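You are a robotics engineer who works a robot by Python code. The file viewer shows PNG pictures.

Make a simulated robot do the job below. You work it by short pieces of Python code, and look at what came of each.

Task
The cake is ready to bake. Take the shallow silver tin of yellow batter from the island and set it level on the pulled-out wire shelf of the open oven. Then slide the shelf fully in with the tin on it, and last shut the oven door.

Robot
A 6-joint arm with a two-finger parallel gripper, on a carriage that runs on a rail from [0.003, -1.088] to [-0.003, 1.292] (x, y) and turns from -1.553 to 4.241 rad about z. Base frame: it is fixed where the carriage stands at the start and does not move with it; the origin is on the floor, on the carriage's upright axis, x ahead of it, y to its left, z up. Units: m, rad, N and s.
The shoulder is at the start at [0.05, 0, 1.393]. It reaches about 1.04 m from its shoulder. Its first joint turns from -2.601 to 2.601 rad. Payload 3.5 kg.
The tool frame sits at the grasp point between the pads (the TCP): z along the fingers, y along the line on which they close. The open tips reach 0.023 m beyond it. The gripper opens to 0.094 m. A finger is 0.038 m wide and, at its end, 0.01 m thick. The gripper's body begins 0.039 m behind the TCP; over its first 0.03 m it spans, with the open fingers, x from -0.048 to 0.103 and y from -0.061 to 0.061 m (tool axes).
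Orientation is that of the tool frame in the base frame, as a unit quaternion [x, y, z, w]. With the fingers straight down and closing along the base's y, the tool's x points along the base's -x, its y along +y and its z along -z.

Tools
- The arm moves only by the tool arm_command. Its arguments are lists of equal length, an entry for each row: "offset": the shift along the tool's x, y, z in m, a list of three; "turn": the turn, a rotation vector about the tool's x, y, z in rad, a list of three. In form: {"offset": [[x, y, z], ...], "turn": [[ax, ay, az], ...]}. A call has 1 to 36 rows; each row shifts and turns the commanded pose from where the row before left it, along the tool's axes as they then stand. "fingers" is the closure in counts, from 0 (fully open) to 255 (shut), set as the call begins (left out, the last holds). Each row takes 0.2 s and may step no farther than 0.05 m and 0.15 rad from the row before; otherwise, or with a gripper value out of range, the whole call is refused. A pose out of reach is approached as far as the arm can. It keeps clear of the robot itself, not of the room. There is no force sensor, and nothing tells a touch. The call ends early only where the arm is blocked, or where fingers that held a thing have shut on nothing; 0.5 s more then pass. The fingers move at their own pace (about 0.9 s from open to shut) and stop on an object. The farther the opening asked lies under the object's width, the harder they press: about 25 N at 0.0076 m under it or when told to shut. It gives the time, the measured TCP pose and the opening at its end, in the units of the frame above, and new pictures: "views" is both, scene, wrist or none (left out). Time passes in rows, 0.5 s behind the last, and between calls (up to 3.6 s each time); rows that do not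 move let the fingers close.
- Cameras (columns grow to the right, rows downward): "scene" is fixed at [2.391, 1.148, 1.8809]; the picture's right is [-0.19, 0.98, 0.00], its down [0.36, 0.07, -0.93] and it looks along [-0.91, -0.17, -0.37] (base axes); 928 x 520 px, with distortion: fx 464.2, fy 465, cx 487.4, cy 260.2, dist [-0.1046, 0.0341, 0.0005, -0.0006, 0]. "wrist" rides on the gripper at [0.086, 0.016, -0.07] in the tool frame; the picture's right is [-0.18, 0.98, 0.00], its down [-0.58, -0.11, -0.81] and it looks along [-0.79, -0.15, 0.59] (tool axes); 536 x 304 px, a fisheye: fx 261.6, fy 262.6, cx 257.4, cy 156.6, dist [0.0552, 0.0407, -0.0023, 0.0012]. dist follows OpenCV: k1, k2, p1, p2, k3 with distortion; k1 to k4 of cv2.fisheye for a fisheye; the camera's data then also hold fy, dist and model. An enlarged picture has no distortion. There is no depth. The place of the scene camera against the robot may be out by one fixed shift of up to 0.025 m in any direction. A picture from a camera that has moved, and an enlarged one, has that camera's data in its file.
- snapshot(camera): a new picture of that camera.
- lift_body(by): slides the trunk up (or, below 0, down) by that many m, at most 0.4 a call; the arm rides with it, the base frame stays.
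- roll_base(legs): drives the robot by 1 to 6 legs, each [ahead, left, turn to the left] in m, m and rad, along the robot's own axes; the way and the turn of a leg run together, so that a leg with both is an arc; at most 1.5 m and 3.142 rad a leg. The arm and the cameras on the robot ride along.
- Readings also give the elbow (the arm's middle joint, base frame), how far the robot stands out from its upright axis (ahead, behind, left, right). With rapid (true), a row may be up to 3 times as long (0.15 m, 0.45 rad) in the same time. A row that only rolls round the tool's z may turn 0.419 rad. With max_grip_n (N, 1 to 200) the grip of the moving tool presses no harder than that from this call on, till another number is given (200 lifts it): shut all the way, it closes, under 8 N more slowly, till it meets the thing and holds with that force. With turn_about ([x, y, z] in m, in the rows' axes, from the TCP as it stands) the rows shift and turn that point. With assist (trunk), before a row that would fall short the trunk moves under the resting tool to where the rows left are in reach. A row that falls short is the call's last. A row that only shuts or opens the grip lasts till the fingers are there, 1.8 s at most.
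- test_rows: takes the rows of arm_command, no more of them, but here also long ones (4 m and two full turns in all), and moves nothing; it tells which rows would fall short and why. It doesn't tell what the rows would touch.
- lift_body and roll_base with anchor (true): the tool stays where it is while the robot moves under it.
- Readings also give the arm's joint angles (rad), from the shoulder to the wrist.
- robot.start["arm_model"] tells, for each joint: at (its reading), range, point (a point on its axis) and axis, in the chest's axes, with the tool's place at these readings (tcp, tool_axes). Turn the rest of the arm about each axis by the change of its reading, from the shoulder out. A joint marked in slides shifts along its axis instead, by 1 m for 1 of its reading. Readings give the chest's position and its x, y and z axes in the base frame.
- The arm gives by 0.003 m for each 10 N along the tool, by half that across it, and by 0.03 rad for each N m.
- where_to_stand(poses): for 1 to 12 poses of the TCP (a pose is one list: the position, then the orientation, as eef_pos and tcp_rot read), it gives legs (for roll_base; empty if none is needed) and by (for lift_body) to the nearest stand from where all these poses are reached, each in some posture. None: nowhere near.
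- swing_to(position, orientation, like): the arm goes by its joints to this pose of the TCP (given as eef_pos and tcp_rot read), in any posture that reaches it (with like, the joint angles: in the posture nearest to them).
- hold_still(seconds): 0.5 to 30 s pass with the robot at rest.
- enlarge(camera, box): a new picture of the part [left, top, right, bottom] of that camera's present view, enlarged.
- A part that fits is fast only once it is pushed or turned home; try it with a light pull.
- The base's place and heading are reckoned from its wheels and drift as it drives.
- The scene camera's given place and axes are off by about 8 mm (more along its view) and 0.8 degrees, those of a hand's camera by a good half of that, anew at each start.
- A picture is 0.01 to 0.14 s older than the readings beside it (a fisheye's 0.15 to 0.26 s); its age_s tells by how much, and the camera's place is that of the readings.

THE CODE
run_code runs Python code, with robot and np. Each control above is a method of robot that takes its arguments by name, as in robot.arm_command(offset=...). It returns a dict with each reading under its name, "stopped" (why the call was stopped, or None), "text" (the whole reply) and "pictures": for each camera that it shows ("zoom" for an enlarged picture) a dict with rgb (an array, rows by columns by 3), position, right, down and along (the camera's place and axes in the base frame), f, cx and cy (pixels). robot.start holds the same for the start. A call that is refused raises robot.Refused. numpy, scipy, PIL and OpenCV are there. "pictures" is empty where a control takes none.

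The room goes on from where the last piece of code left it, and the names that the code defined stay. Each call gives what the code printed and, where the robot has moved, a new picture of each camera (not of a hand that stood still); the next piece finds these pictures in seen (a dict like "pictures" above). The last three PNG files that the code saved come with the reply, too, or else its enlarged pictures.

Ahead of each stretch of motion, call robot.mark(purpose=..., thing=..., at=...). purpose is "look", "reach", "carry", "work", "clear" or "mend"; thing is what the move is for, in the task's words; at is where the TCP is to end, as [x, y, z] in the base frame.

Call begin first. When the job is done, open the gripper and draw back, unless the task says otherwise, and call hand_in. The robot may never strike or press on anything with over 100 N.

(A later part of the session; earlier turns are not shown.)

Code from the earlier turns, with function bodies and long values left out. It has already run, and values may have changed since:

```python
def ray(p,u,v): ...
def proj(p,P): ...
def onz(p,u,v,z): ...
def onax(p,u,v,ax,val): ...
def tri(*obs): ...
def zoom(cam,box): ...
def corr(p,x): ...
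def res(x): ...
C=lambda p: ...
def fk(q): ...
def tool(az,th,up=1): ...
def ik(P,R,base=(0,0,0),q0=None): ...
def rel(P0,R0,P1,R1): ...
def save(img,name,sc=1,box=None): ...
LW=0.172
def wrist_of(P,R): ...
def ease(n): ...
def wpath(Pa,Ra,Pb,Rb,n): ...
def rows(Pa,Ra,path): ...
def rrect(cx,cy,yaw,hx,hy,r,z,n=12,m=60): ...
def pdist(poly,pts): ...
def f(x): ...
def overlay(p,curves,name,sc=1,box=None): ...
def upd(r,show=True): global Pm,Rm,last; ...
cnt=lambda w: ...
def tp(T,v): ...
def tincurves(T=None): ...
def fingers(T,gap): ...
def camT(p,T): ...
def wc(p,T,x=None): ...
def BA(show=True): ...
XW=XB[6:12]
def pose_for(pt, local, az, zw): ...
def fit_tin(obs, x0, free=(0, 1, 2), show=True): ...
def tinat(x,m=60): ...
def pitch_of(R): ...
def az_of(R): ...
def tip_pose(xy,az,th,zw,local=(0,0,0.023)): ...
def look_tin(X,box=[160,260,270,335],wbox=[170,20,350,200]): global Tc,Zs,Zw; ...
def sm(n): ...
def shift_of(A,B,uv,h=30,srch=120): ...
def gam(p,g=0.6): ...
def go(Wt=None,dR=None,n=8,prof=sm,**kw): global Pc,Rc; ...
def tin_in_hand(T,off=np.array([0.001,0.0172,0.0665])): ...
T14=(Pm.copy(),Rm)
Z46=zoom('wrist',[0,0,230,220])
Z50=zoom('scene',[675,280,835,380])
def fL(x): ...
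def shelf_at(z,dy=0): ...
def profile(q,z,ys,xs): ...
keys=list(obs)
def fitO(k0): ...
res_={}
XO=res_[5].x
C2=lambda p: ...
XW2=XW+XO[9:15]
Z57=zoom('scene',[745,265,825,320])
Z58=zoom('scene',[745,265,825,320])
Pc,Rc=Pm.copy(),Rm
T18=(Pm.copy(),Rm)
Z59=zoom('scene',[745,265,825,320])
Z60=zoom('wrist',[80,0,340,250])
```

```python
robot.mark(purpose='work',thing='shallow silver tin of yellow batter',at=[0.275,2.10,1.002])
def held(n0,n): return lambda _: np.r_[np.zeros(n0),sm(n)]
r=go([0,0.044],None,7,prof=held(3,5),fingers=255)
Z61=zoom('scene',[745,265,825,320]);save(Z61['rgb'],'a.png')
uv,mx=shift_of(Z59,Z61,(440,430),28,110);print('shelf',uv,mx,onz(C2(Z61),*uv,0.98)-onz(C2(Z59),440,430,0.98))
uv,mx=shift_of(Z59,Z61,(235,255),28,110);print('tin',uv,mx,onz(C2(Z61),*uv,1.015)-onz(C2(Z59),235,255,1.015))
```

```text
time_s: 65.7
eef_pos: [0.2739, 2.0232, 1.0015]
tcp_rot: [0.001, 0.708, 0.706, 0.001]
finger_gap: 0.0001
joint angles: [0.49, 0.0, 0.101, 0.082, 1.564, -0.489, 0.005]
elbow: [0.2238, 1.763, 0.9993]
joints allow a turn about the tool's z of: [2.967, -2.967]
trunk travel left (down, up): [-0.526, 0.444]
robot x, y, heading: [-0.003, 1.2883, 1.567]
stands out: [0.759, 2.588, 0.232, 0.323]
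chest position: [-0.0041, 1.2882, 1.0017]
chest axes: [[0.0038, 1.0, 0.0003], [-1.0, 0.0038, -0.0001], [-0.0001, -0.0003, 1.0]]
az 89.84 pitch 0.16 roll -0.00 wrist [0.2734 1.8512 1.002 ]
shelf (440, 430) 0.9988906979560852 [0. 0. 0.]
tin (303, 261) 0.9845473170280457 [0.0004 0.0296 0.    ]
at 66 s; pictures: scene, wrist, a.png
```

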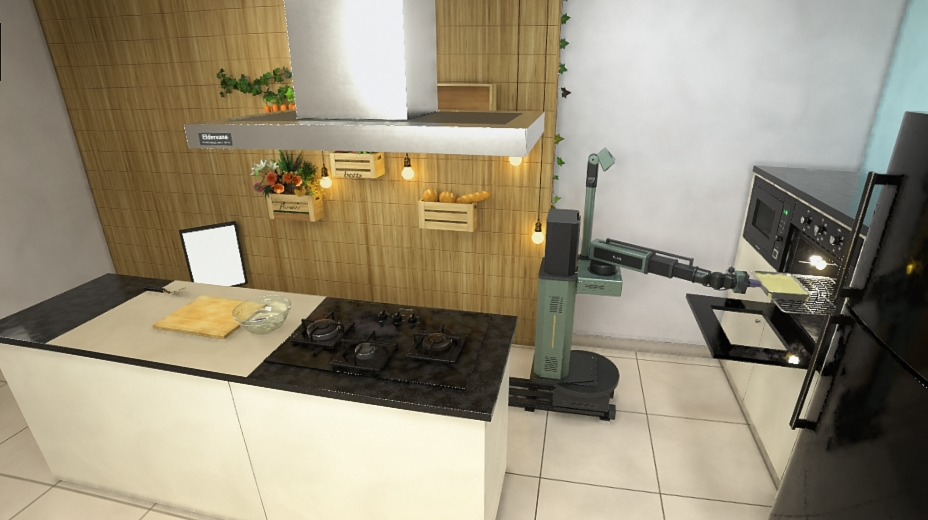

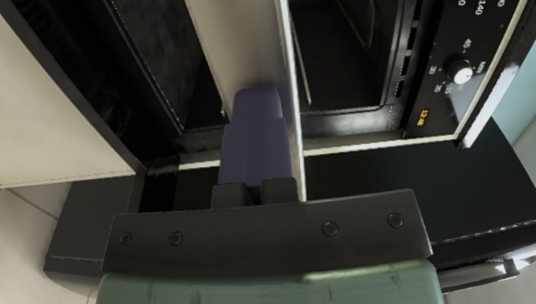

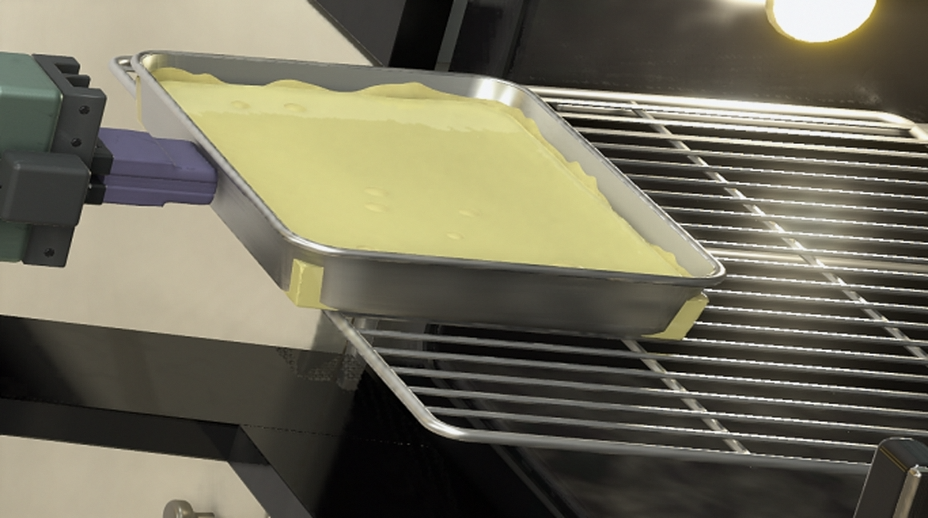

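```python
r=go([0.001,0.076],None,8)
Z62=zoom('scene',[745,265,825,320]);save(Z62['rgb'],'a.png')
uv,mx=shift_of(Z59,Z62,(440,430),28,110);print('shelf',uv,mx,onz(C2(Z62),*uv,0.98)-onz(C2(Z59),440,430,0.98))
uv,mx=shift_of(Z59,Z62,(235,255),28,300);print('tin',uv,mx,onz(C2(Z62),*uv,1.015)-onz(C2(Z59),235,255,1.015))
T19=(Pm.copy(),Rm);Z63=zoom('wrist',[80,0,400,250]);save(gam(Z63,.5)['rgb'],'b.png',2)
```

```text
time_s: 67.6
eef_pos: [0.274, 2.0991, 1.0017]
tcp_rot: [0.003, 0.708, 0.706, 0.002]
finger_gap: 0.0001
joint angles: [0.435, 0.0, 0.134, 0.117, 1.562, -0.431, 0.007]
elbow: [0.2321, 1.8379, 1.0009]
joints allow a turn about the tool's z of: [2.967, -2.967]
trunk travel left (down, up): [-0.526, 0.444]
robot x, y, heading: [-0.003, 1.2882, 1.567]
stands out: [0.834, 2.588, 0.232, 0.323]
chest position: [-0.004, 1.2881, 1.0018]
chest axes: [[0.0039, 1.0, 0.0003], [-1.0, 0.0039, 0.0], [0.0, -0.0003, 1.0]]
az 89.59 pitch 0.16 roll 0.08 wrist [0.2728 1.9271 1.0022]
shelf (441, 430) 0.9982275366783142 [-0.0001  0.0005  0.    ]
tin (476, 275) 0.8656286597251892 [-0.0002  0.1047  0.    ]
at 68 s; pictures: scene, wrist, a.png, b.png
```

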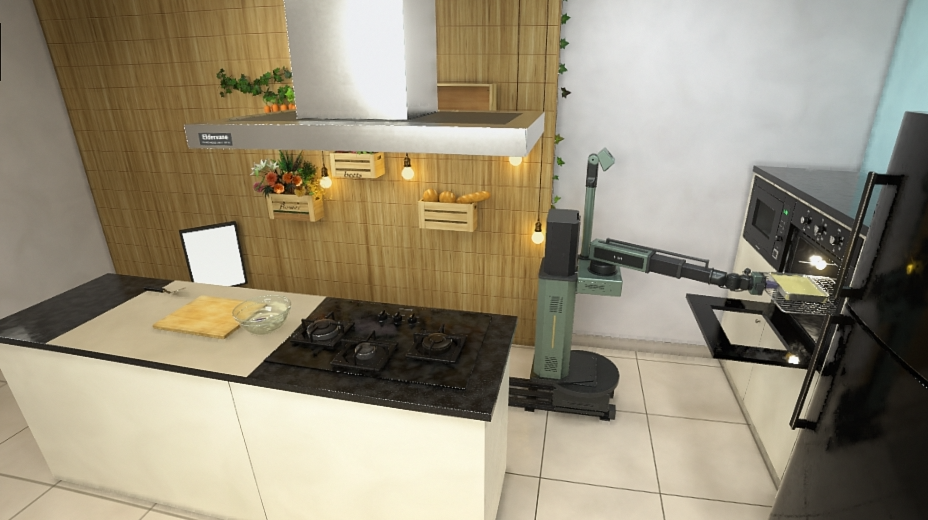

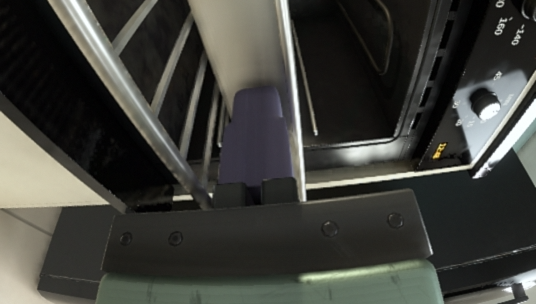

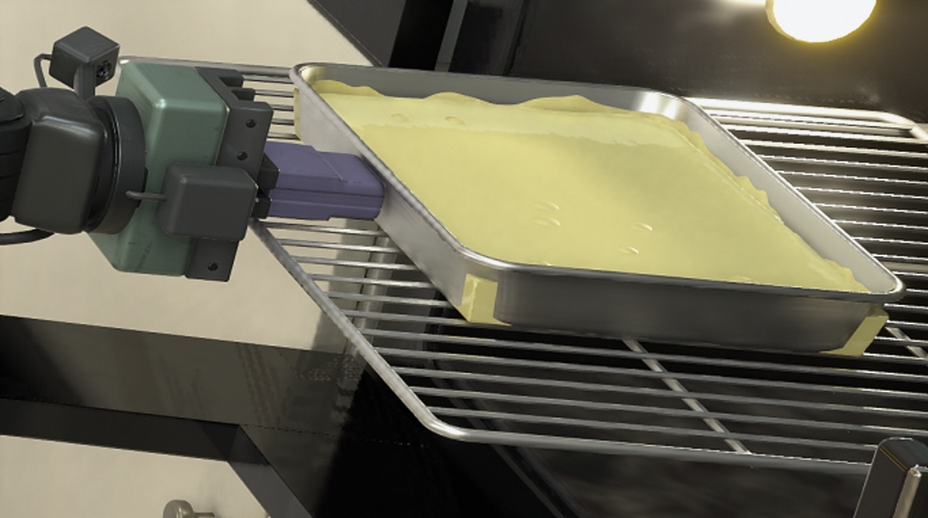

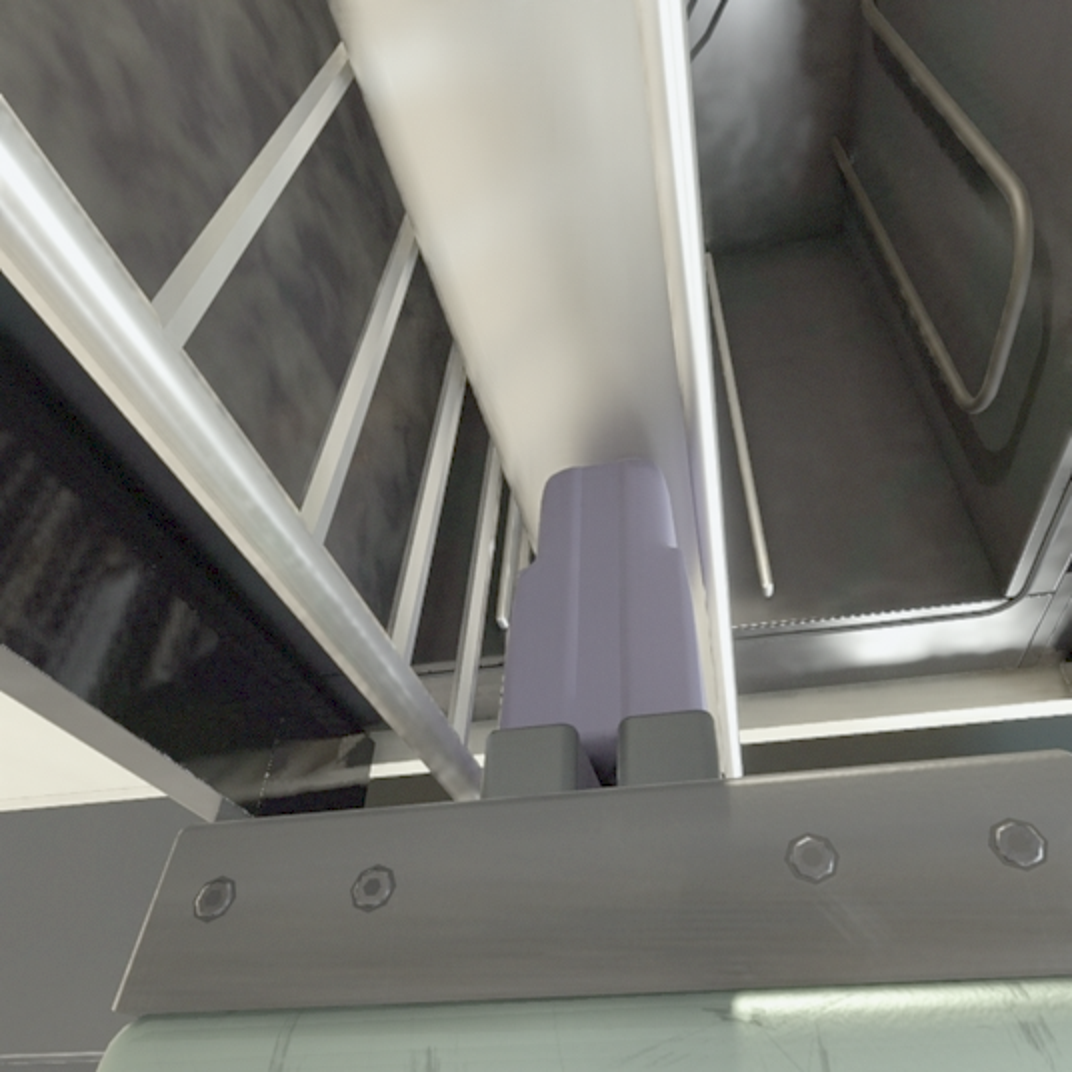

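```python
a=wc(Z63,T19,XW2);b=wc(Z60,T18,XW2)
print('rail front',tri((a,384,297),(b,464,223.5)),onax(a,384,297,0,0.502),'rail back',onax(a,354,127,0,0.502),onax(b,435,59,0,0.502),'back wall',onax(a,390,122,0,0.51),'cavity front',onax(a,430,308,0,0.512))
print('bar',[(onz(a,*p,0.98)+onz(a,*q_,0.98))/2 for p,q_ in[((0,135),(35,95)),((215,385),(232,368))]])
def gopath(pts,**kw):
    """pts: (tip x, tip y, pitch) rows at the present wrist height"""
    global Pc,Rc
    zw=wrist_of(Pc,Rc)[2];pth=[tip_pose(p[:2],kw.get('az',89.8) if len(p)<4 else p[3],p[2],zw) for p in pts];kw.pop('az',None)
    rw=rows(Pc,Rc,pth);t=robot.test_rows(**rw)['text']
    if 'every row' not in t: print('NOT RUN',t);return None
    Pc,Rc=pth[-1]
    r=upd(robot.arm_command(**rw,**kw));print('tip',tp((Pm,Rm),[0,0,.023]),'asked',tp((Pc,Rc),[0,0,.023]));return r
Pc,Rc=Pm.copy(),Rm
robot.mark(purpose='reach',thing='wire shelf',at=[0.277,2.035,0.983])
r=gopath([(0.275,y,th) for y,th in[(2.116,0.16),(2.098,0.16),(2.074,0.16),(2.058,0.8),(2.053,3.5),(2.054,6.0),(2.057,6.5)]],views='none')
robot.mark(purpose='work',thing='wire shelf',at=[0.278,2.27,0.983])
r=gopath([(0.275+0.003*u,2.057+(2.265-2.057)*u,6.5) for u in sm(16)])
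T20=(Pm.copy(),Rm);Z64=zoom('wrist',[80,0,400,250]);save(gam(Z64,.5)['rgb'],'b.png',2)
Z65=zoom('scene',[770,262,850,322]);save(gam(Z65,.8)['rgb'],'a.png')
```

```text
rail front (array([0.5231, 2.3103, 1.0533]), [0.0003731034814511489, 0.0003731034814514263]) [0.502  2.2929 1.0508] rail back [0.502  2.6974 1.0505] [0.502  2.687  1.0513] back wall [0.51   2.7068 1.1161] cavity front [0.512  2.2772 1.0996]
bar [array([0.1918, 2.073 , 0.98  ]), array([0.2593, 2.0728, 0.98  ])]
time_s: 69.3
eef_pos: [0.2764, 2.0353, 0.984]
tcp_rot: [-0.002, 0.745, 0.667, 0.001]
finger_gap: 0.0001
joint angles: [0.485, 0.0, 0.106, 0.089, 1.34, -0.501, 0.199]
elbow: [0.2305, 1.7758, 1.0016]
joints allow a turn about the tool's z of: [2.793, -3.142]
trunk travel left (down, up): [-0.526, 0.444]
robot x, y, heading: [-0.003, 1.2883, 1.567]
stands out: [0.771, 2.588, 0.232, 0.326]
chest position: [-0.0039, 1.2885, 1.0014]
chest axes: [[0.0039, 1.0, -0.0001], [-1.0, 0.0039, 0.0], [0.0, 0.0001, 1.0]]
az 90.07 pitch 6.32 roll -0.24 wrist [0.2766 1.8643 1.0029]
tip [0.2764 2.0582 0.9815] asked [0.275  2.057  0.9801]
time_s: 72.8
eef_pos: [0.2791, 2.2435, 0.9834]
tcp_rot: [-0.002, 0.743, 0.669, 0.0]
finger_gap: 0.0001
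joint angles: [0.365, 0.0, 0.201, 0.185, 1.288, -0.384, 0.26]
elbow: [0.2412, 1.9771, 1.0012]
joints allow a turn about the tool's z of: [2.618, -3.142]
trunk travel left (down, up): [-0.526, 0.444]
robot x, y, heading: [-0.003, 1.2883, 1.567]
stands out: [0.979, 2.588, 0.232, 0.327]
chest position: [-0.0032, 1.288, 1.0005]
chest axes: [[0.004, 1.0, 0.0003], [-1.0, 0.004, 0.0], [0.0, -0.0003, 1.0]]
az 90.15 pitch 6.00 roll -0.15 wrist [0.2796 2.0724 1.0014]
tip [0.279  2.2664 0.981 ] asked [0.278  2.265  0.9801]
at 73 s; pictures: scene, wrist, b.png, a.png
```

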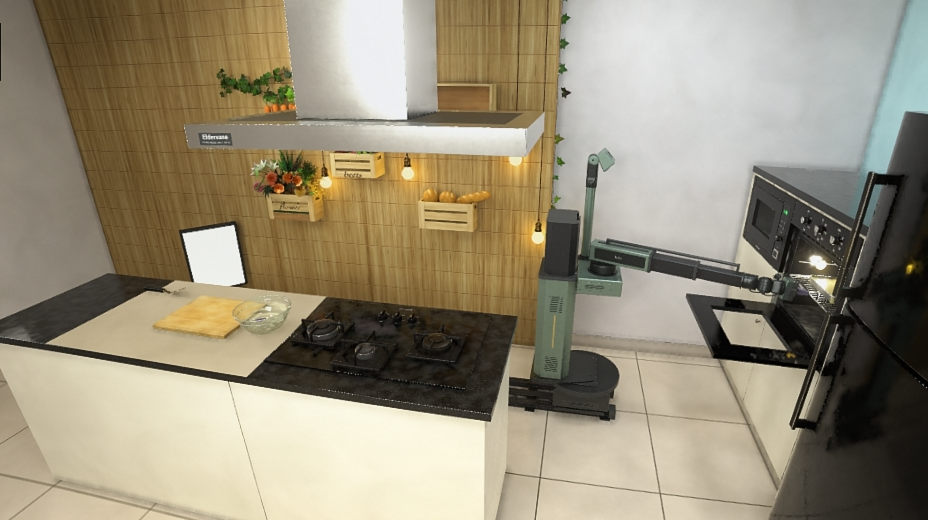

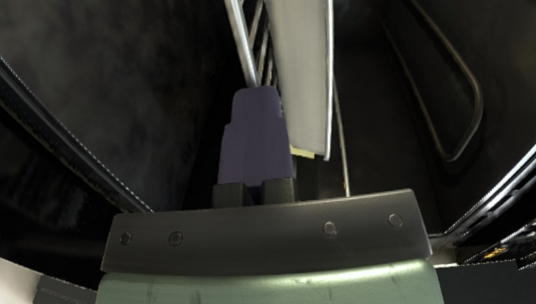

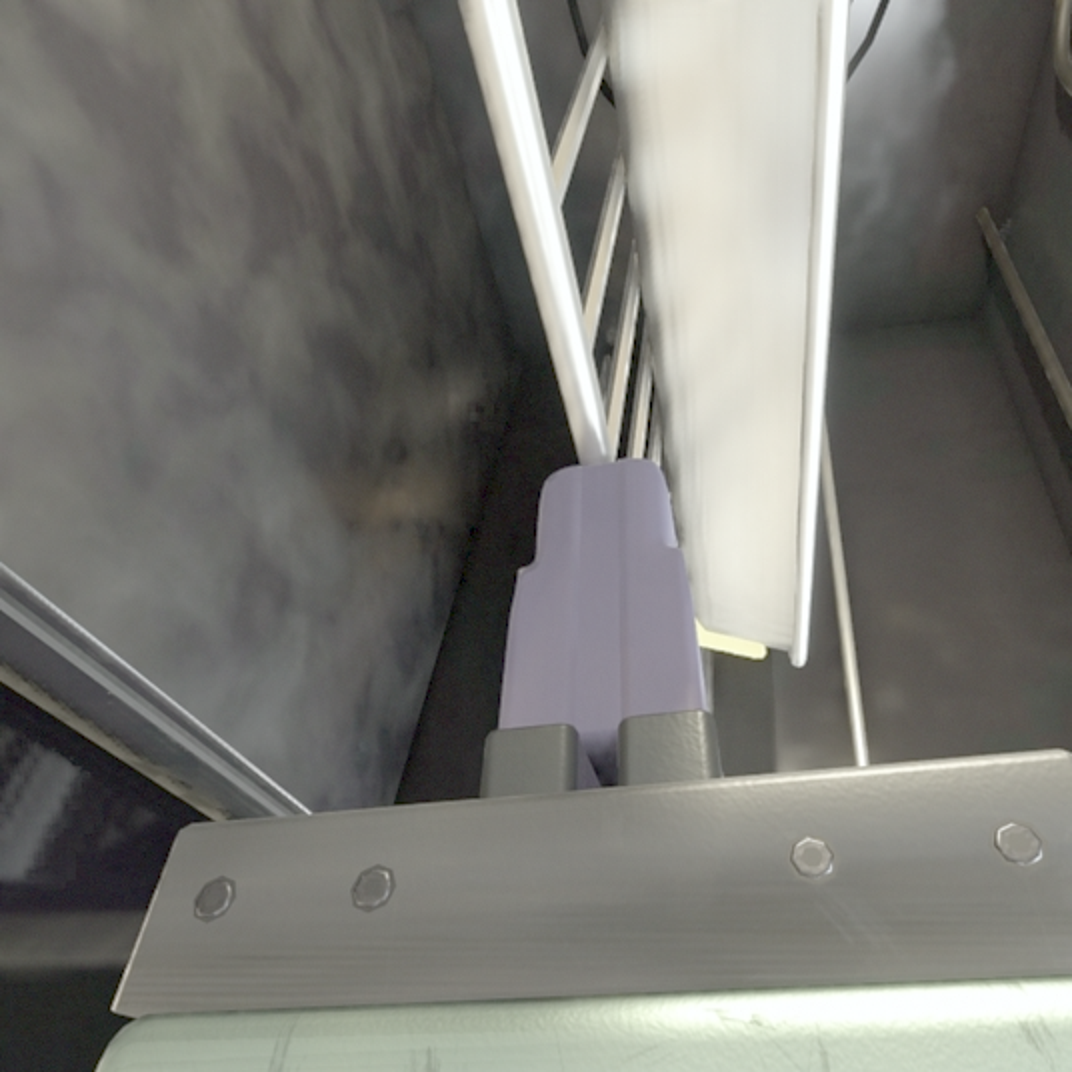

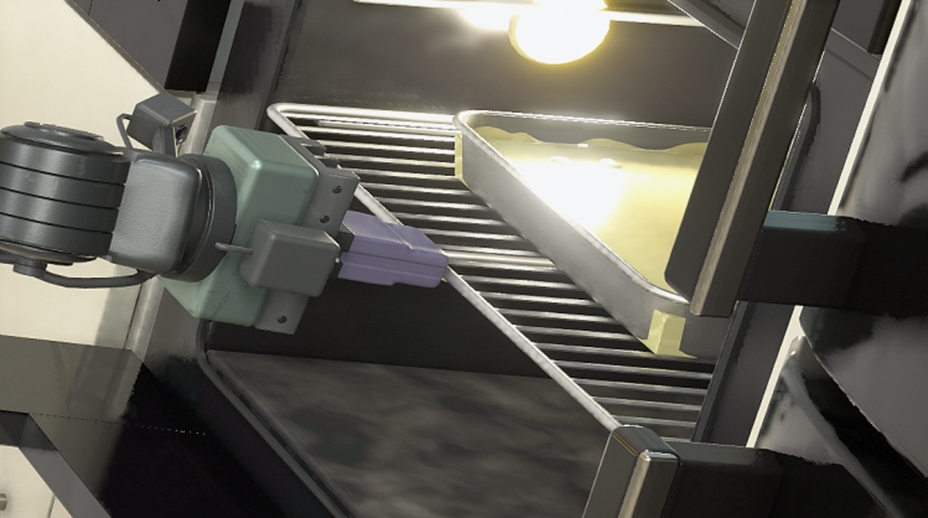

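```python
def quiet(f,*a,**k):
    import io,contextlib
    b=io.StringIO()
    with contextlib.redirect_stdout(b): r=f(*a,**k)
    if r is None: print(b.getvalue())
    else: print('tip',tp((Pm,Rm),[0,0,.023]),'asked',tp((Pc,Rc),[0,0,.023]),'lean',r['chest axes'][2],'pitch %.1f az %.1f'%(pitch_of(Rm),az_of(Rm)),r['finger_gap'],r['stopped'])
    return r
ytip=2.288
r=quiet(gopath,[(0.278,y,6.5) for y in(2.271,2.281,ytip)],views='none')
while r and r['stopped'] is None and r['chest axes'][2][1]>-0.0007 and ytip<2.32:
    ytip+=0.006
    r=quiet(gopath,[(0.278,ytip,6.5)],views='none')
T21=(Pm.copy(),Rm);Z66=zoom('wrist',[80,0,400,250]);save(gam(Z66,.5)['rgb'],'b.png',1)
Z67=zoom('scene',[770,262,850,322]);save(gam(Z67,.8)['rgb'],'a.png')
```

```text
tip [0.2799 2.2884 0.9801] asked [0.278  2.288  0.9801] lean [-0.0002, -0.0005, 1.0] pitch 6.2 az 90.2 0.0001 None
tip [0.2794 2.2894 0.9796] asked [0.278  2.294  0.9801] lean [0.0, -0.0009, 1.0] pitch 6.2 az 90.3 0.0001 None
at 74 s; pictures: scene, wrist, b.png, a.png
```

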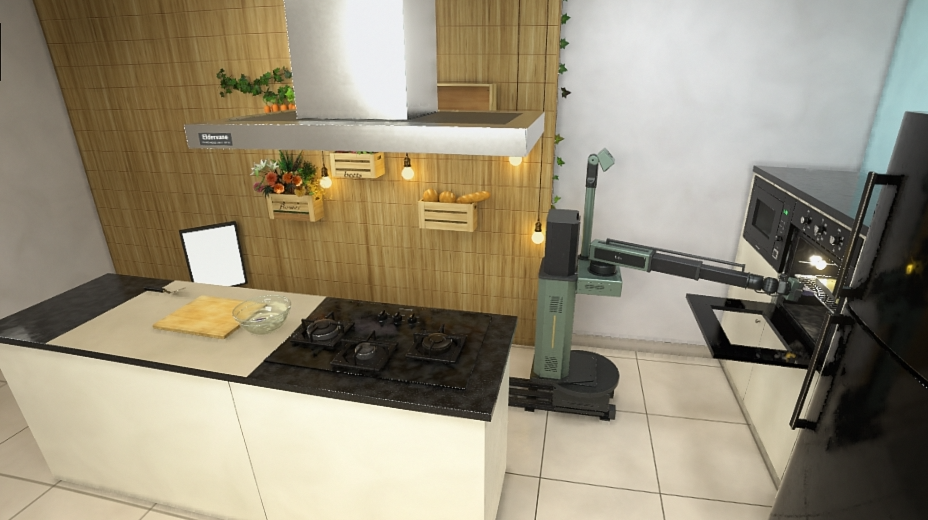

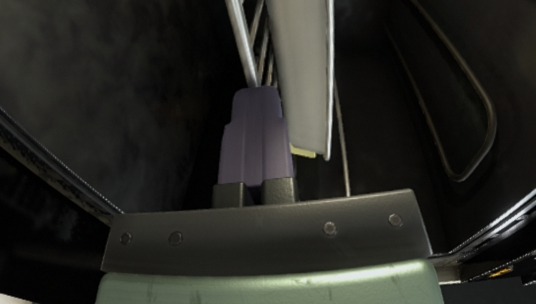

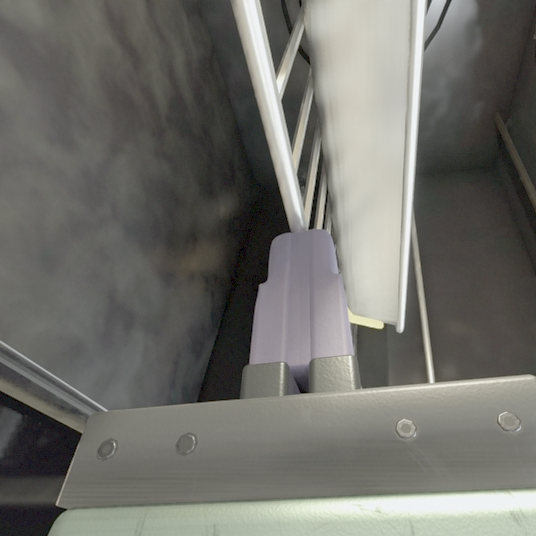

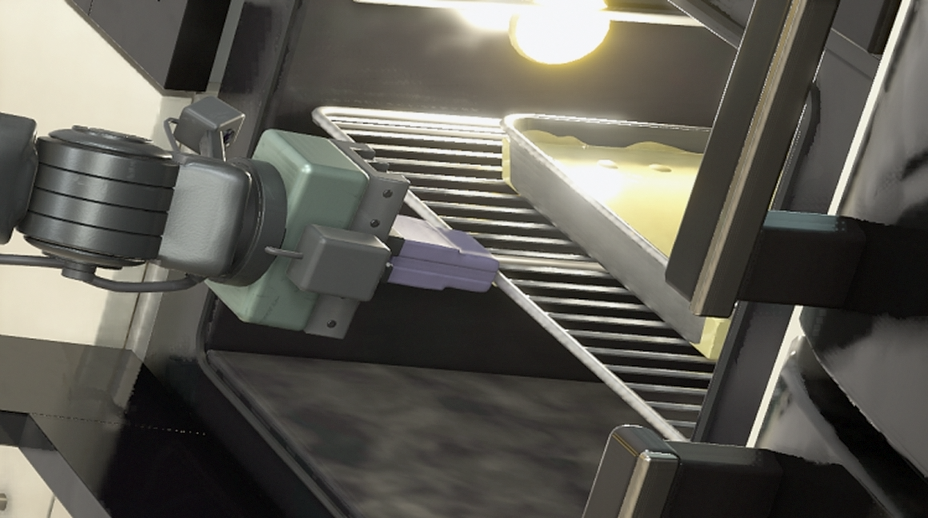

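```python
j=keys.index('winfar');print('win',XO[39+3*j:45+3*j]);zd=XO[39+3*j:45+3*j][[2,5]].mean()
d1,d2=onz(C2(Z50),91,67,zd),onz(C2(Z50),238,370,zd);print('door',d1,d2,'under',onax(C2(Z50),232,391,0,d2[0]),'hinge end',onz(C2(Z50),560,118,zd),onz(wc(Z46,T14,XW2),429,296,zd))
yedge=(d1[1]+d2[1])/2
yt=yedge-0.022
robot.mark(purpose='reach',thing='oven door',at=[0.33,yt-0.023,0.745])
pts=[(0.278+0.052*u,2.294+(yt-2.294)*u,6.5) for u in ease(15)]
r=gopath(pts)
T22=(Pm.copy(),Rm);Z68=zoom('scene',[660,240,850,375]);save(gam(Z68,.7)['rgb'],'a.png')
Z69=zoom('wrist',[0,0,260,240]);overlay(wc(gam(Z69,.5),T22,XW2),[np.linspace(d1,d2,100)],'b.png',1)
```

```text
win [0.4838 2.1706 0.7781 0.4818 1.9018 0.7868]
door [-0.0306  1.8084  0.7824] [0.5743 1.8055 0.7824] under [0.5743 1.8046 0.761 ] hinge end [-0.0034  2.2734  0.7824] [0.5659 2.2659 0.7824]
time_s: 77.7
eef_pos: [0.3321, 1.7633, 0.9827]
tcp_rot: [-0.001, 0.744, 0.668, 0.002]
finger_gap: 0.0001
joint angles: [0.922, 0.0, 0.017, 0.003, 1.438, -0.929, 0.075]
elbow: [0.2529, 1.5332, 1.0]
joints allow a turn about the tool's z of: [2.793, -2.967]
trunk travel left (down, up): [-0.526, 0.444]
robot x, y, heading: [-0.003, 1.2883, 1.567]
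stands out: [0.499, 2.588, 0.232, 0.382]
chest position: [-0.0047, 1.288, 1.0009]
chest axes: [[0.0039, 1.0, 0.0], [-1.0, 0.0039, 0.0], [0.0, 0.0, 1.0]]
az 89.91 pitch 6.16 roll -0.25 wrist [0.3318 1.5923 1.0012]
tip [0.3321 1.7862 0.9802] asked [0.33   1.7849 0.9801]
at 78 s; pictures: scene, wrist, a.png, b.png
```

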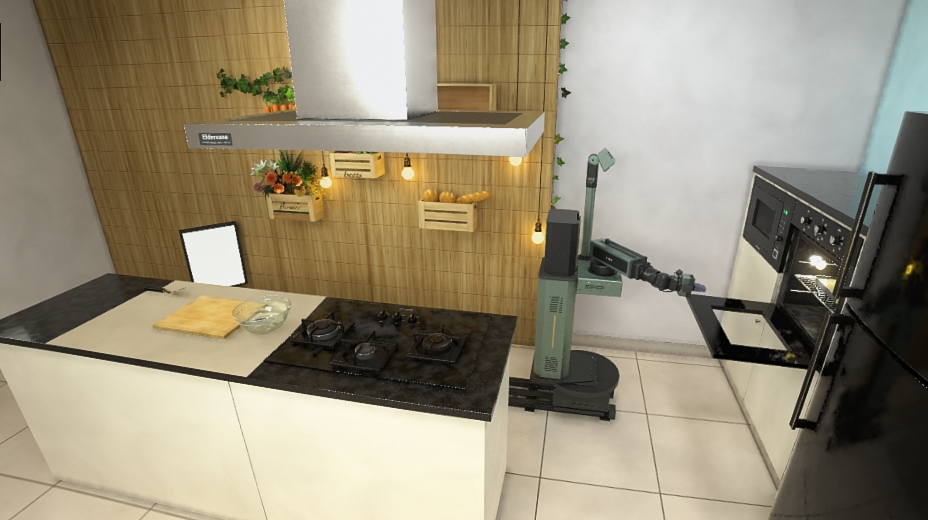

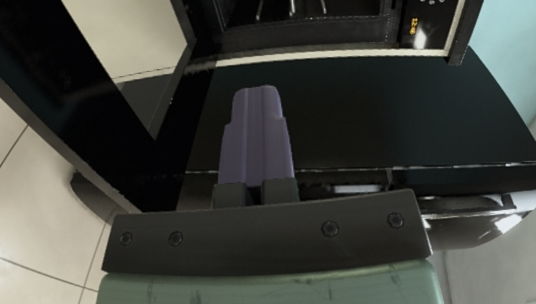

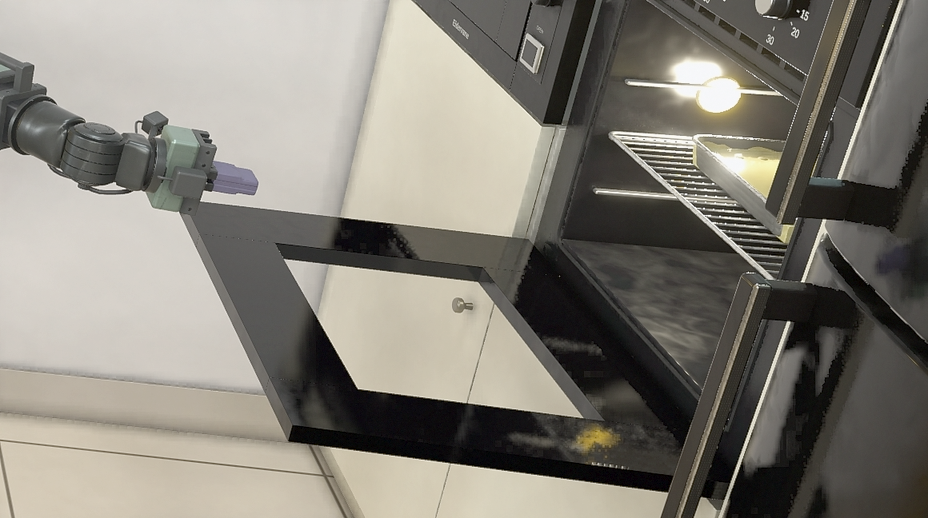

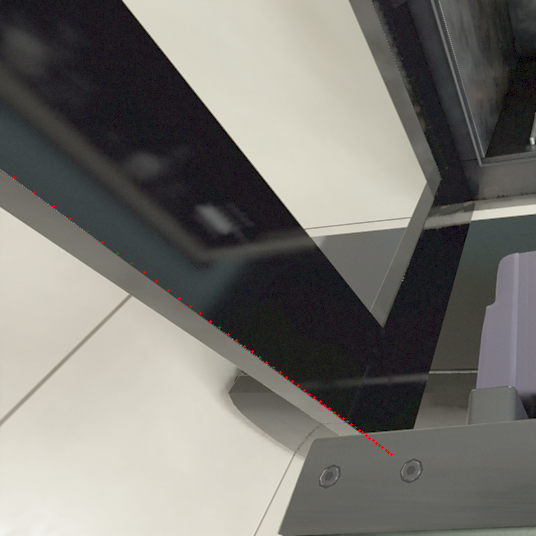

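```python
r=upd(robot.lift_body(by=-0.238));Pc=Pc-[0,0,0.238]
T23=(Pm.copy(),Rm);print(tp(T23,[0,0,.023]))
Z70=zoom('wrist',[110,0,400,240]);overlay(wc(gam(Z70,.5),T23,XW2),[np.linspace(d1,d2,100),np.linspace(d1,d2,100)-[0,0,0.0215]],'b.png',2)
Z71=zoom('scene',[640,290,770,375]);save(gam(Z71,.7)['rgb'],'a.png')
```

```text
time_s: 80.7
eef_pos: [0.3321, 1.7623, 0.7443]
tcp_rot: [-0.001, 0.744, 0.668, 0.002]
finger_gap: 0.0001
joint angles: [0.92, 0.0, 0.017, 0.003, 1.436, -0.929, 0.077]
elbow: [0.2514, 1.5303, 0.7635]
trunk travel left (down, up): [-0.288, 0.682]
robot x, y, heading: [-0.003, 1.2883, 1.567]
stands out: [0.5, 2.588, 0.232, 0.382]
chest position: [-0.0041, 1.2886, 0.7629]
chest axes: [[0.0039, 1.0, 0.0], [-1.0, 0.0039, 0.0], [0.0, 0.0, 1.0]]
az 89.91 pitch 6.16 roll -0.25 wrist [0.3318 1.5913 0.7628]
[0.3321 1.7852 0.7418]
at 81 s; pictures: scene, wrist, b.png, a.png
```

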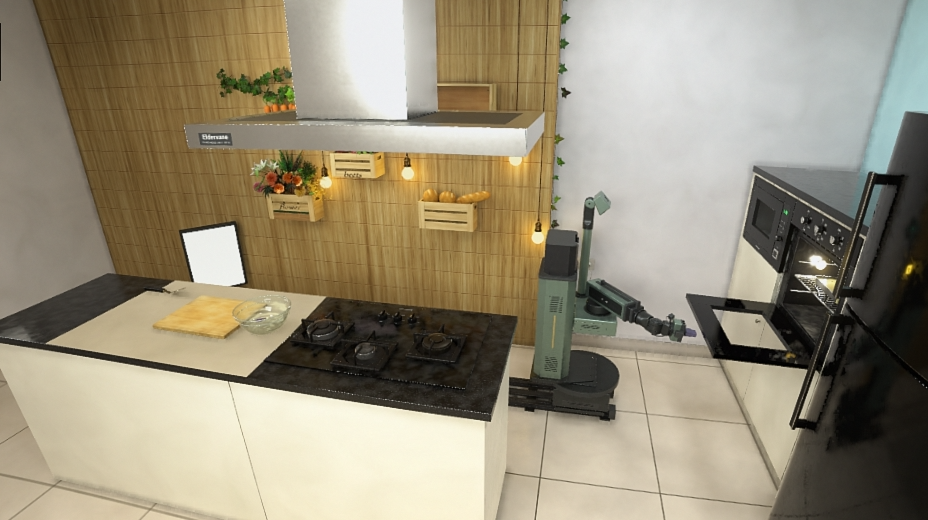

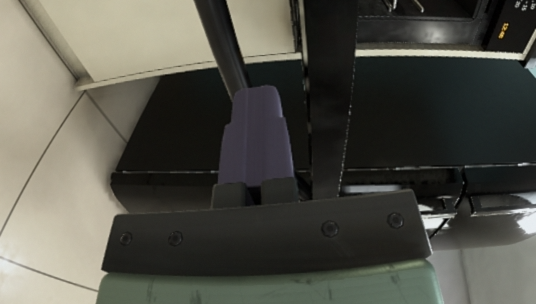

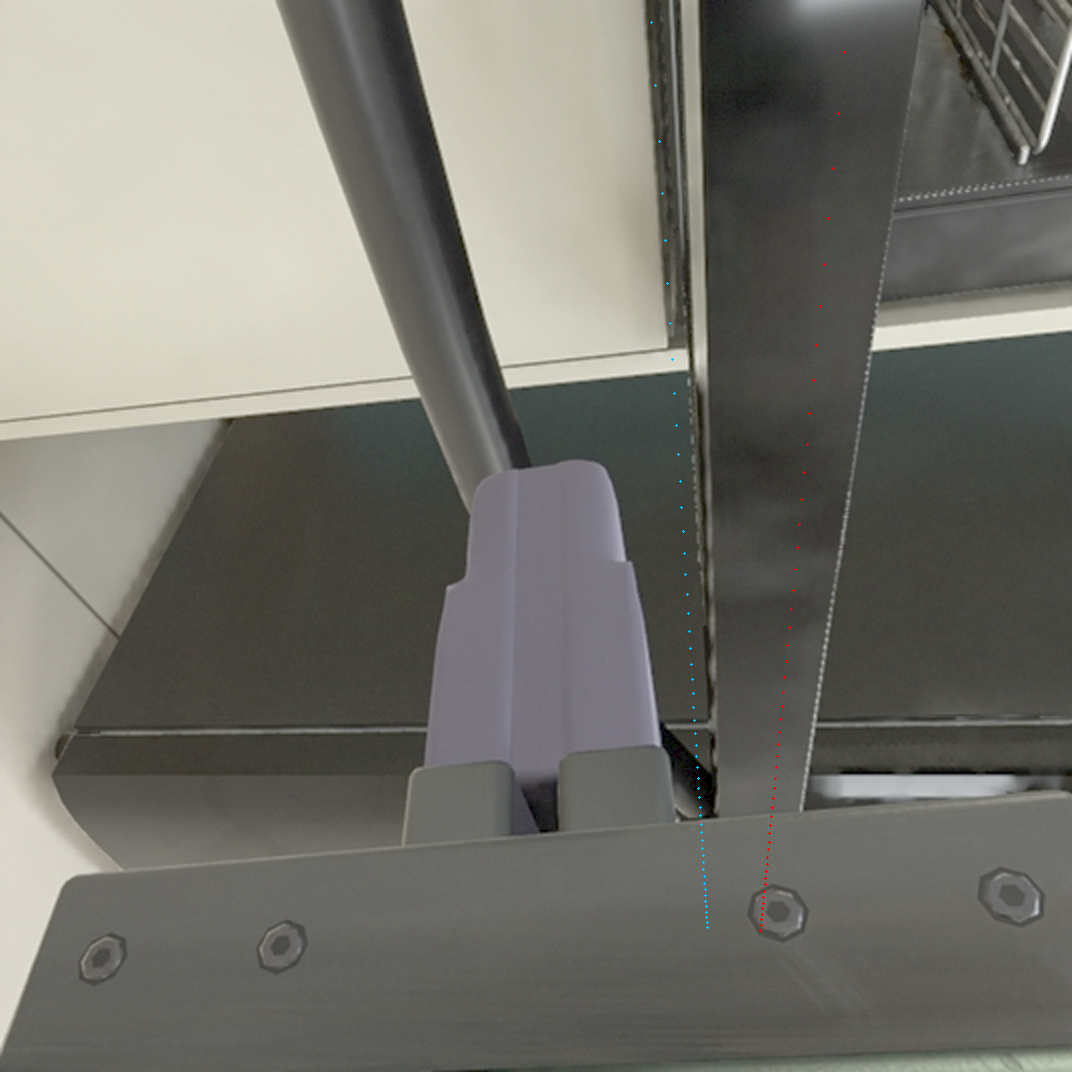

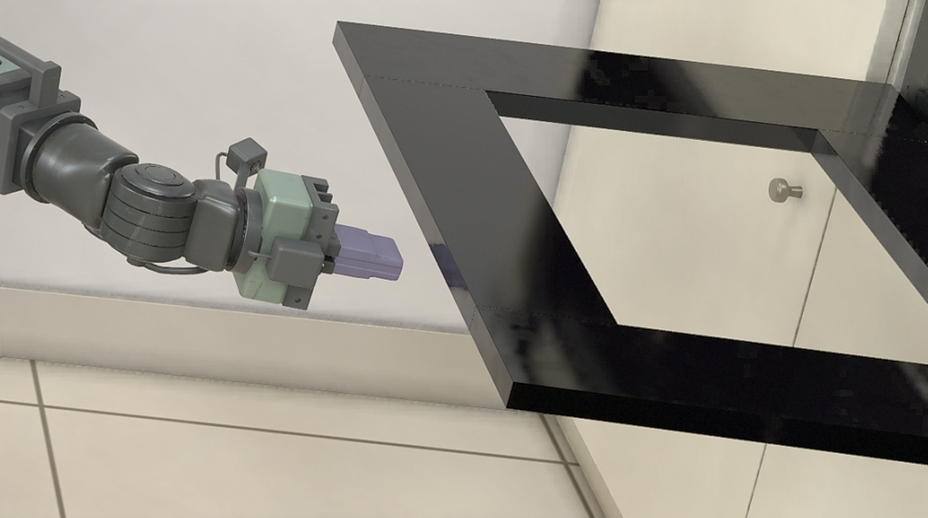

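```python
a=wc(Z70,T23,XW2);b=wc(Z69,T22,XW2)
def yz(o1,o2):
    (p,d),(q,e)=o1,o2;t=np.linalg.solve(np.array([d[1:],-e[1:]]).T,(q-p)[1:]);return p+d*t[0]
print('top edge',yz(ray(a,440,150),ray(b,150,277)),yz(ray(a,403,400),ray(b,300,385)))
print('bottom edge',yz(ray(a,353,150),ray(b,150,305)),onax(a,353,150,1,1.805))
for y in(1.84,1.85,1.86):
    h1,h2=onax(a,172,100,1,y),onax(a,226,100,1,y);print(y,'handle',h1,h2,'post',onax(a,352,392,1,y),onax(a,345,410,1,y))
print('door right side',onz(b,440,320,0.787),'window right',onz(b,383,328,0.787))
print('fridge side',onz(a,116,210,0),onz(a,37,366,0),onz(b,228,393,0.03))
```

```text
top edge [0.3032 1.8028 0.7899] [0.4531 1.8027 0.7913]
bottom edge [0.3001 1.8024 0.7664] [0.3016 1.805  0.7664]
1.84 handle [0.295  1.84   0.7035] [0.2977 1.84   0.723 ] post [0.5135 1.84   0.7616] [0.5448 1.84   0.7552]
1.85 handle [0.2989 1.85   0.6993] [0.3018 1.85   0.72  ] post [0.5322 1.85   0.7613] [0.5657 1.85   0.7545]
1.86 handle [0.3028 1.86   0.695 ] [0.3059 1.86   0.7171] post [0.5508 1.86   0.761 ] [0.5865 1.86   0.7537]
door right side [0.5776 1.9881 0.787 ] window right [0.4857 1.9011 0.787 ]
fridge side [0.9432 2.7375 0.    ] [0.9473 2.1389 0.    ] [0.9182 2.0621 0.03  ]
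at 81 s; pictures: none, as the robot has not moved
```

```python
Z72=zoom('wrist',[270,140,340,210]);save(gam(Z72,.4)['rgb'],'a.png',2)
Z73=zoom('scene',[690,335,760,380]);save(gam(Z73,.5)['rgb'],'b.png')
for v,(u1,u2) in [(2,(139,201)),(100,(173,227)),(200,(211,255)),(232,(225,264))]:
    e1,e2=ray(a,u1,v)[1],ray(a,u2,v)[1];print(v,np.degrees(np.arctan2(e1[2],e1[1])),np.degrees(np.arctan2(e2[2],e2[1])),onax(a,(u1+u2)/2,v,1,1.85))
print(a['position'])
```

```text
2 -22.84626974698784 -16.375844698255584 [0.2708 1.85   0.7102]
100 -22.964850338244172 -16.2913953598434 [0.3004 1.85   0.7101]
200 -22.652615424403105 -15.935643635743387 [0.3447 1.85   0.7111]
232 -22.224088108489052 -15.777163727748952 [0.3636 1.85   0.7121]
[0.2373 1.6922 0.7665]
at 81 s; pictures: a.png, b.png
```

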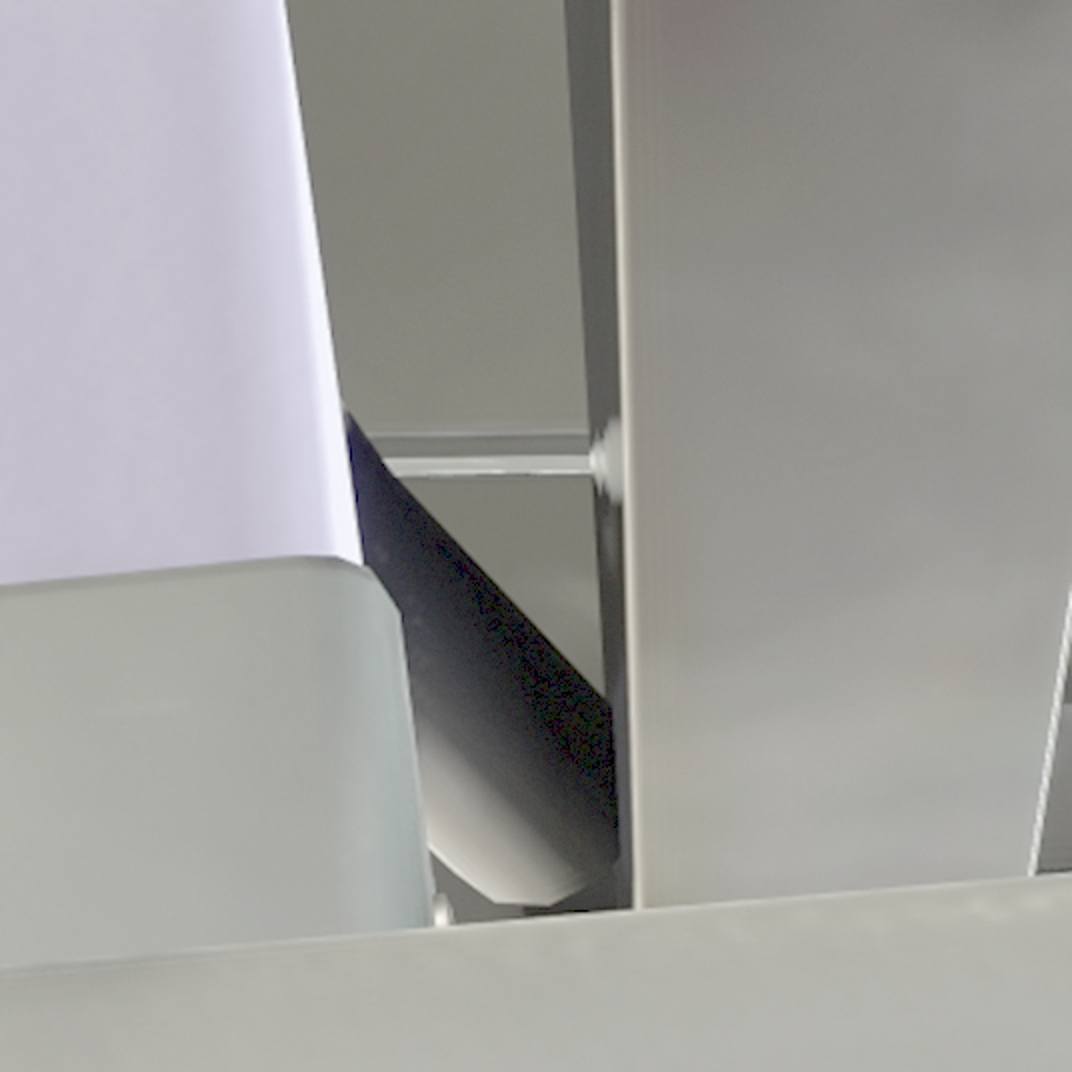

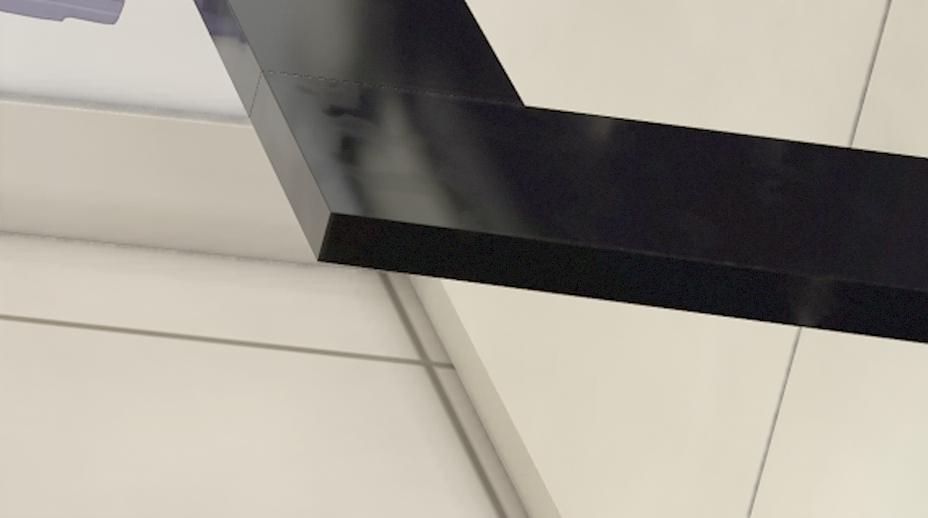

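```python
HG=np.array([2.2545,0.772])
GP=np.array([(.023,-.0105),(.023,.0105),(.003,.0115),(.002,.0142),(-.027,.0150),(-.039,.0156),(-.039,.052),(-.10,.052),(-.10,.04),(-.21,.04),(-.21,-.04),(-.10,-.04),(-.10,-.052),(-.039,-.052),(-.039,-.0156),(.002,-.0142),(.023,-.0105)])
def gpoly(yw,zw,th):
    th=np.radians(th);t=np.array([np.cos(th),-np.sin(th)]);n=np.array([np.sin(th),np.cos(th)])
    return np.array([yw,zw])+(GP[:,:1]+LW)*t+GP[:,1:]*n
def dense(G): return np.concatenate([np.linspace(a,b,max(2,int(np.linalg.norm(b-a)/0.001))) for a,b in zip(G[:-1],G[1:])])
def contact(Gd,beta,dh=(0,0),dH=(0,0)):
    e=np.array([-np.cos(beta),np.sin(beta)]);m=np.array([-np.sin(beta),-np.cos(beta)]);H=HG+dH
    L=np.stack([(Gd-H)@e,(Gd-H)@m],1);h=np.array([0.4045+dH[0],0.062+dH[1]])+dh;face=0.006+dH[1];edge=0.4515+dH[0]
    dv=L-h;d=np.hypot(*dv.T);i=d.argmin();ch=d[i]-0.010
    tang=np.array([h[1],-h[0]])/np.linalg.norm(h);pa=np.degrees(np.arccos(np.clip(-dv[i]@tang/d[i],-1,1)))
    df=np.where(L[:,0]<edge,L[:,1]-face,np.hypot(L[:,0]-edge,np.maximum(L[:,1]-face,0)));j=df.argmin()
    return ch,df[j],pa,L[j,0]
def simulate(path,show=True,**k):
    b=0;worst=0
    for n_,(A,B) in enumerate(zip(path[:-1],path[1:])):
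        for u in np.linspace(0,1,max(3,int(np.hypot(B[0]-A[0],B[1]-A[1])/0.002)))[1:]:
            p=np.array(A)+(np.array(B)-A)*u;Gd=dense(gpoly(*p));hit=False
            while True:
                ch,cf,pa,rr=contact(Gd,b,**k)
                if min(ch,cf)>=0 or b>1.7: break
                if ch<0: worst=max(worst,pa)
                b+=0.001
        if show: print(n_,np.round(B,3),'door %.1f  handle gap %.3f (angle %.0f)  face gap %.3f at r %.3f'%(np.degrees(b),ch,pa,cf,rr))
    return round(np.degrees(b),1),round(worst)
def wy(ytip,th): return ytip-0.195*np.cos(np.radians(th))
z0=0.736;LIFT=0.245;z1=z0+LIFT
appr=[(wy(y,th),z0,th) for y,th in[(1.786,6.5),(1.792,9.5),(1.808,14.5),(1.830,18.5),(1.853,20.3),(1.870,20.5),(1.876,20.5)]]
from scipy.interpolate import PchipInterpolator as Pc_
ky=np.array([1.876,1.925,1.965,2.01,2.06,2.11,2.16,2.225]);kt=np.array([20.5,14,5,-7,-20,-32,-41,-44])
thf=Pc_(ky,kt)
arc=[(wy(y,float(thf(y))),z1,float(thf(y))) for y in 1.876+(2.225-1.876)*ease(20)]
path=appr+[(appr[-1][0],z0+d,20.5) for d in(0.05,0.1,0.15,0.2,LIFT)]+arc
print(simulate(path))
for k in [dict(dh=(.005,0)),dict(dh=(-.005,.002)),dict(dH=(.01,.01)),dict(dH=(-.01,-.01)),dict(dH=(.01,-.01)),dict(dH=(.02,.015))]: print(k,simulate(path,False,**k))
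```

```text
0 [1.6   0.736 9.5  ] door 0.0  handle gap 0.046 (angle 103)  face gap 0.053 at r 0.463
1 [ 1.619  0.736 14.5  ] door 0.0  handle gap 0.031 (angle 81)  face gap 0.044 at r 0.494
2 [ 1.645  0.736 18.5  ] door 0.0  handle gap 0.021 (angle 41)  face gap 0.028 at r 0.467
3 [ 1.67   0.736 20.3  ] door 0.0  handle gap 0.014 (angle 38)  face gap 0.022 at r 0.459
4 [ 1.687  0.736 20.5  ] door 0.0  handle gap 0.008 (angle 32)  face gap 0.017 at r 0.458
5 [ 1.693  0.736 20.5  ] door 0.0  handle gap 0.006 (angle 31)  face gap 0.015 at r 0.456
6 [ 1.693  0.786 20.5  ] door 6.4  handle gap 0.000 (angle 23)  face gap 0.016 at r 0.455
7 [ 1.693  0.836 20.5  ] door 13.4  handle gap 0.000 (angle 16)  face gap 0.023 at r 0.455
8 [ 1.693  0.886 20.5  ] door 20.1  handle gap 0.000 (angle 9)  face gap 0.028 at r 0.452
9 [ 1.693  0.936 20.5  ] door 26.6  handle gap 0.000 (angle 4)  face gap 0.033 at r 0.448
10 [ 1.693  0.981 20.5  ] door 32.0  handle gap 0.000 (angle 1)  face gap 0.040 at r 0.467
11 [ 1.696  0.981 20.267] door 32.3  handle gap 0.000 (angle 1)  face gap 0.040 at r 0.465
12 [ 1.703  0.981 19.456] door 33.1  handle gap 0.000 (angle 2)  face gap 0.039 at r 0.459
13 [ 1.715  0.981 17.775] door 34.7  handle gap 0.000 (angle 4)  face gap 0.041 at r 0.451
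14 [ 1.731  0.981 14.892] door 36.6  handle gap 0.000 (angle 12)  face gap 0.041 at r 0.440
15 [ 1.75   0.981 10.699] door 39.0  handle gap 0.000 (angle 20)  face gap 0.040 at r 0.431
16 [1.769 0.981 5.428] door 42.6  handle gap 0.000 (angle 59)  face gap 0.042 at r 0.350
17 [ 1.79   0.981 -0.225] door 46.9  handle gap 0.000 (angle 52)  face gap 0.040 at r 0.345
18 [ 1.813  0.981 -6.171] door 50.6  handle gap 0.000 (angle 39)  face gap 0.034 at r 0.344
19 [  1.838   0.981 -11.929] door 54.0  handle gap 0.000 (angle 24)  face gap 0.026 at r 0.344
20 [  1.865   0.981 -17.6  ] door 57.1  handle gap 0.000 (angle 4)  face gap 0.017 at r 0.346
21 [  1.893   0.981 -23.101] door 59.9  handle gap 0.000 (angle 34)  face gap 0.007 at r 0.349
22 [  1.923   0.981 -28.477] door 63.1  handle gap 0.005 (angle 49)  face gap 0.000 at r 0.331
23 [  1.953   0.981 -33.252] door 67.7  handle gap 0.016 (angle 42)  face gap 0.000 at r 0.335
24 [  1.984   0.981 -37.853] door 72.0  handle gap 0.027 (angle 41)  face gap 0.000 at r 0.339
25 [  2.012   0.981 -40.966] door 76.0  handle gap 0.036 (angle 44)  face gap 0.000 at r 0.340
26 [  2.038   0.981 -42.486] door 79.8  handle gap 0.044 (angle 48)  face gap 0.000 at r 0.339
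27 [  2.059   0.981 -43.475] door 83.1  handle gap 0.051 (angle 51)  face gap 0.000 at r 0.339
28 [  2.074   0.981 -43.89 ] door 85.4  handle gap 0.055 (angle 103)  face gap 0.000 at r 0.338
29 [  2.082   0.981 -43.993] door 86.8  handle gap 0.056 (angle 119)  face gap 0.000 at r 0.338
30 [  2.085   0.981 -44.   ] door 87.3  handle gap 0.056 (angle 120)  face gap 0.000 at r 0.338
(np.float64(87.3), 68)
{'dh': (0.005, 0)} (np.float64(87.3), 75)
{'dh': (-0.005, 0.002)} (np.float64(87.3), 64)
{'dH': (0.01, 0.01)} (np.float64(87.2), 76)
{'dH': (-0.01, -0.01)} (np.float64(87.4), 56)
{'dH': (0.01, -0.01)} (np.float64(84.1), 62)
{'dH': (0.02, 0.015)} (np.float64(86.3), 80)
at 81 s; pictures: none, as the robot has not moved
```

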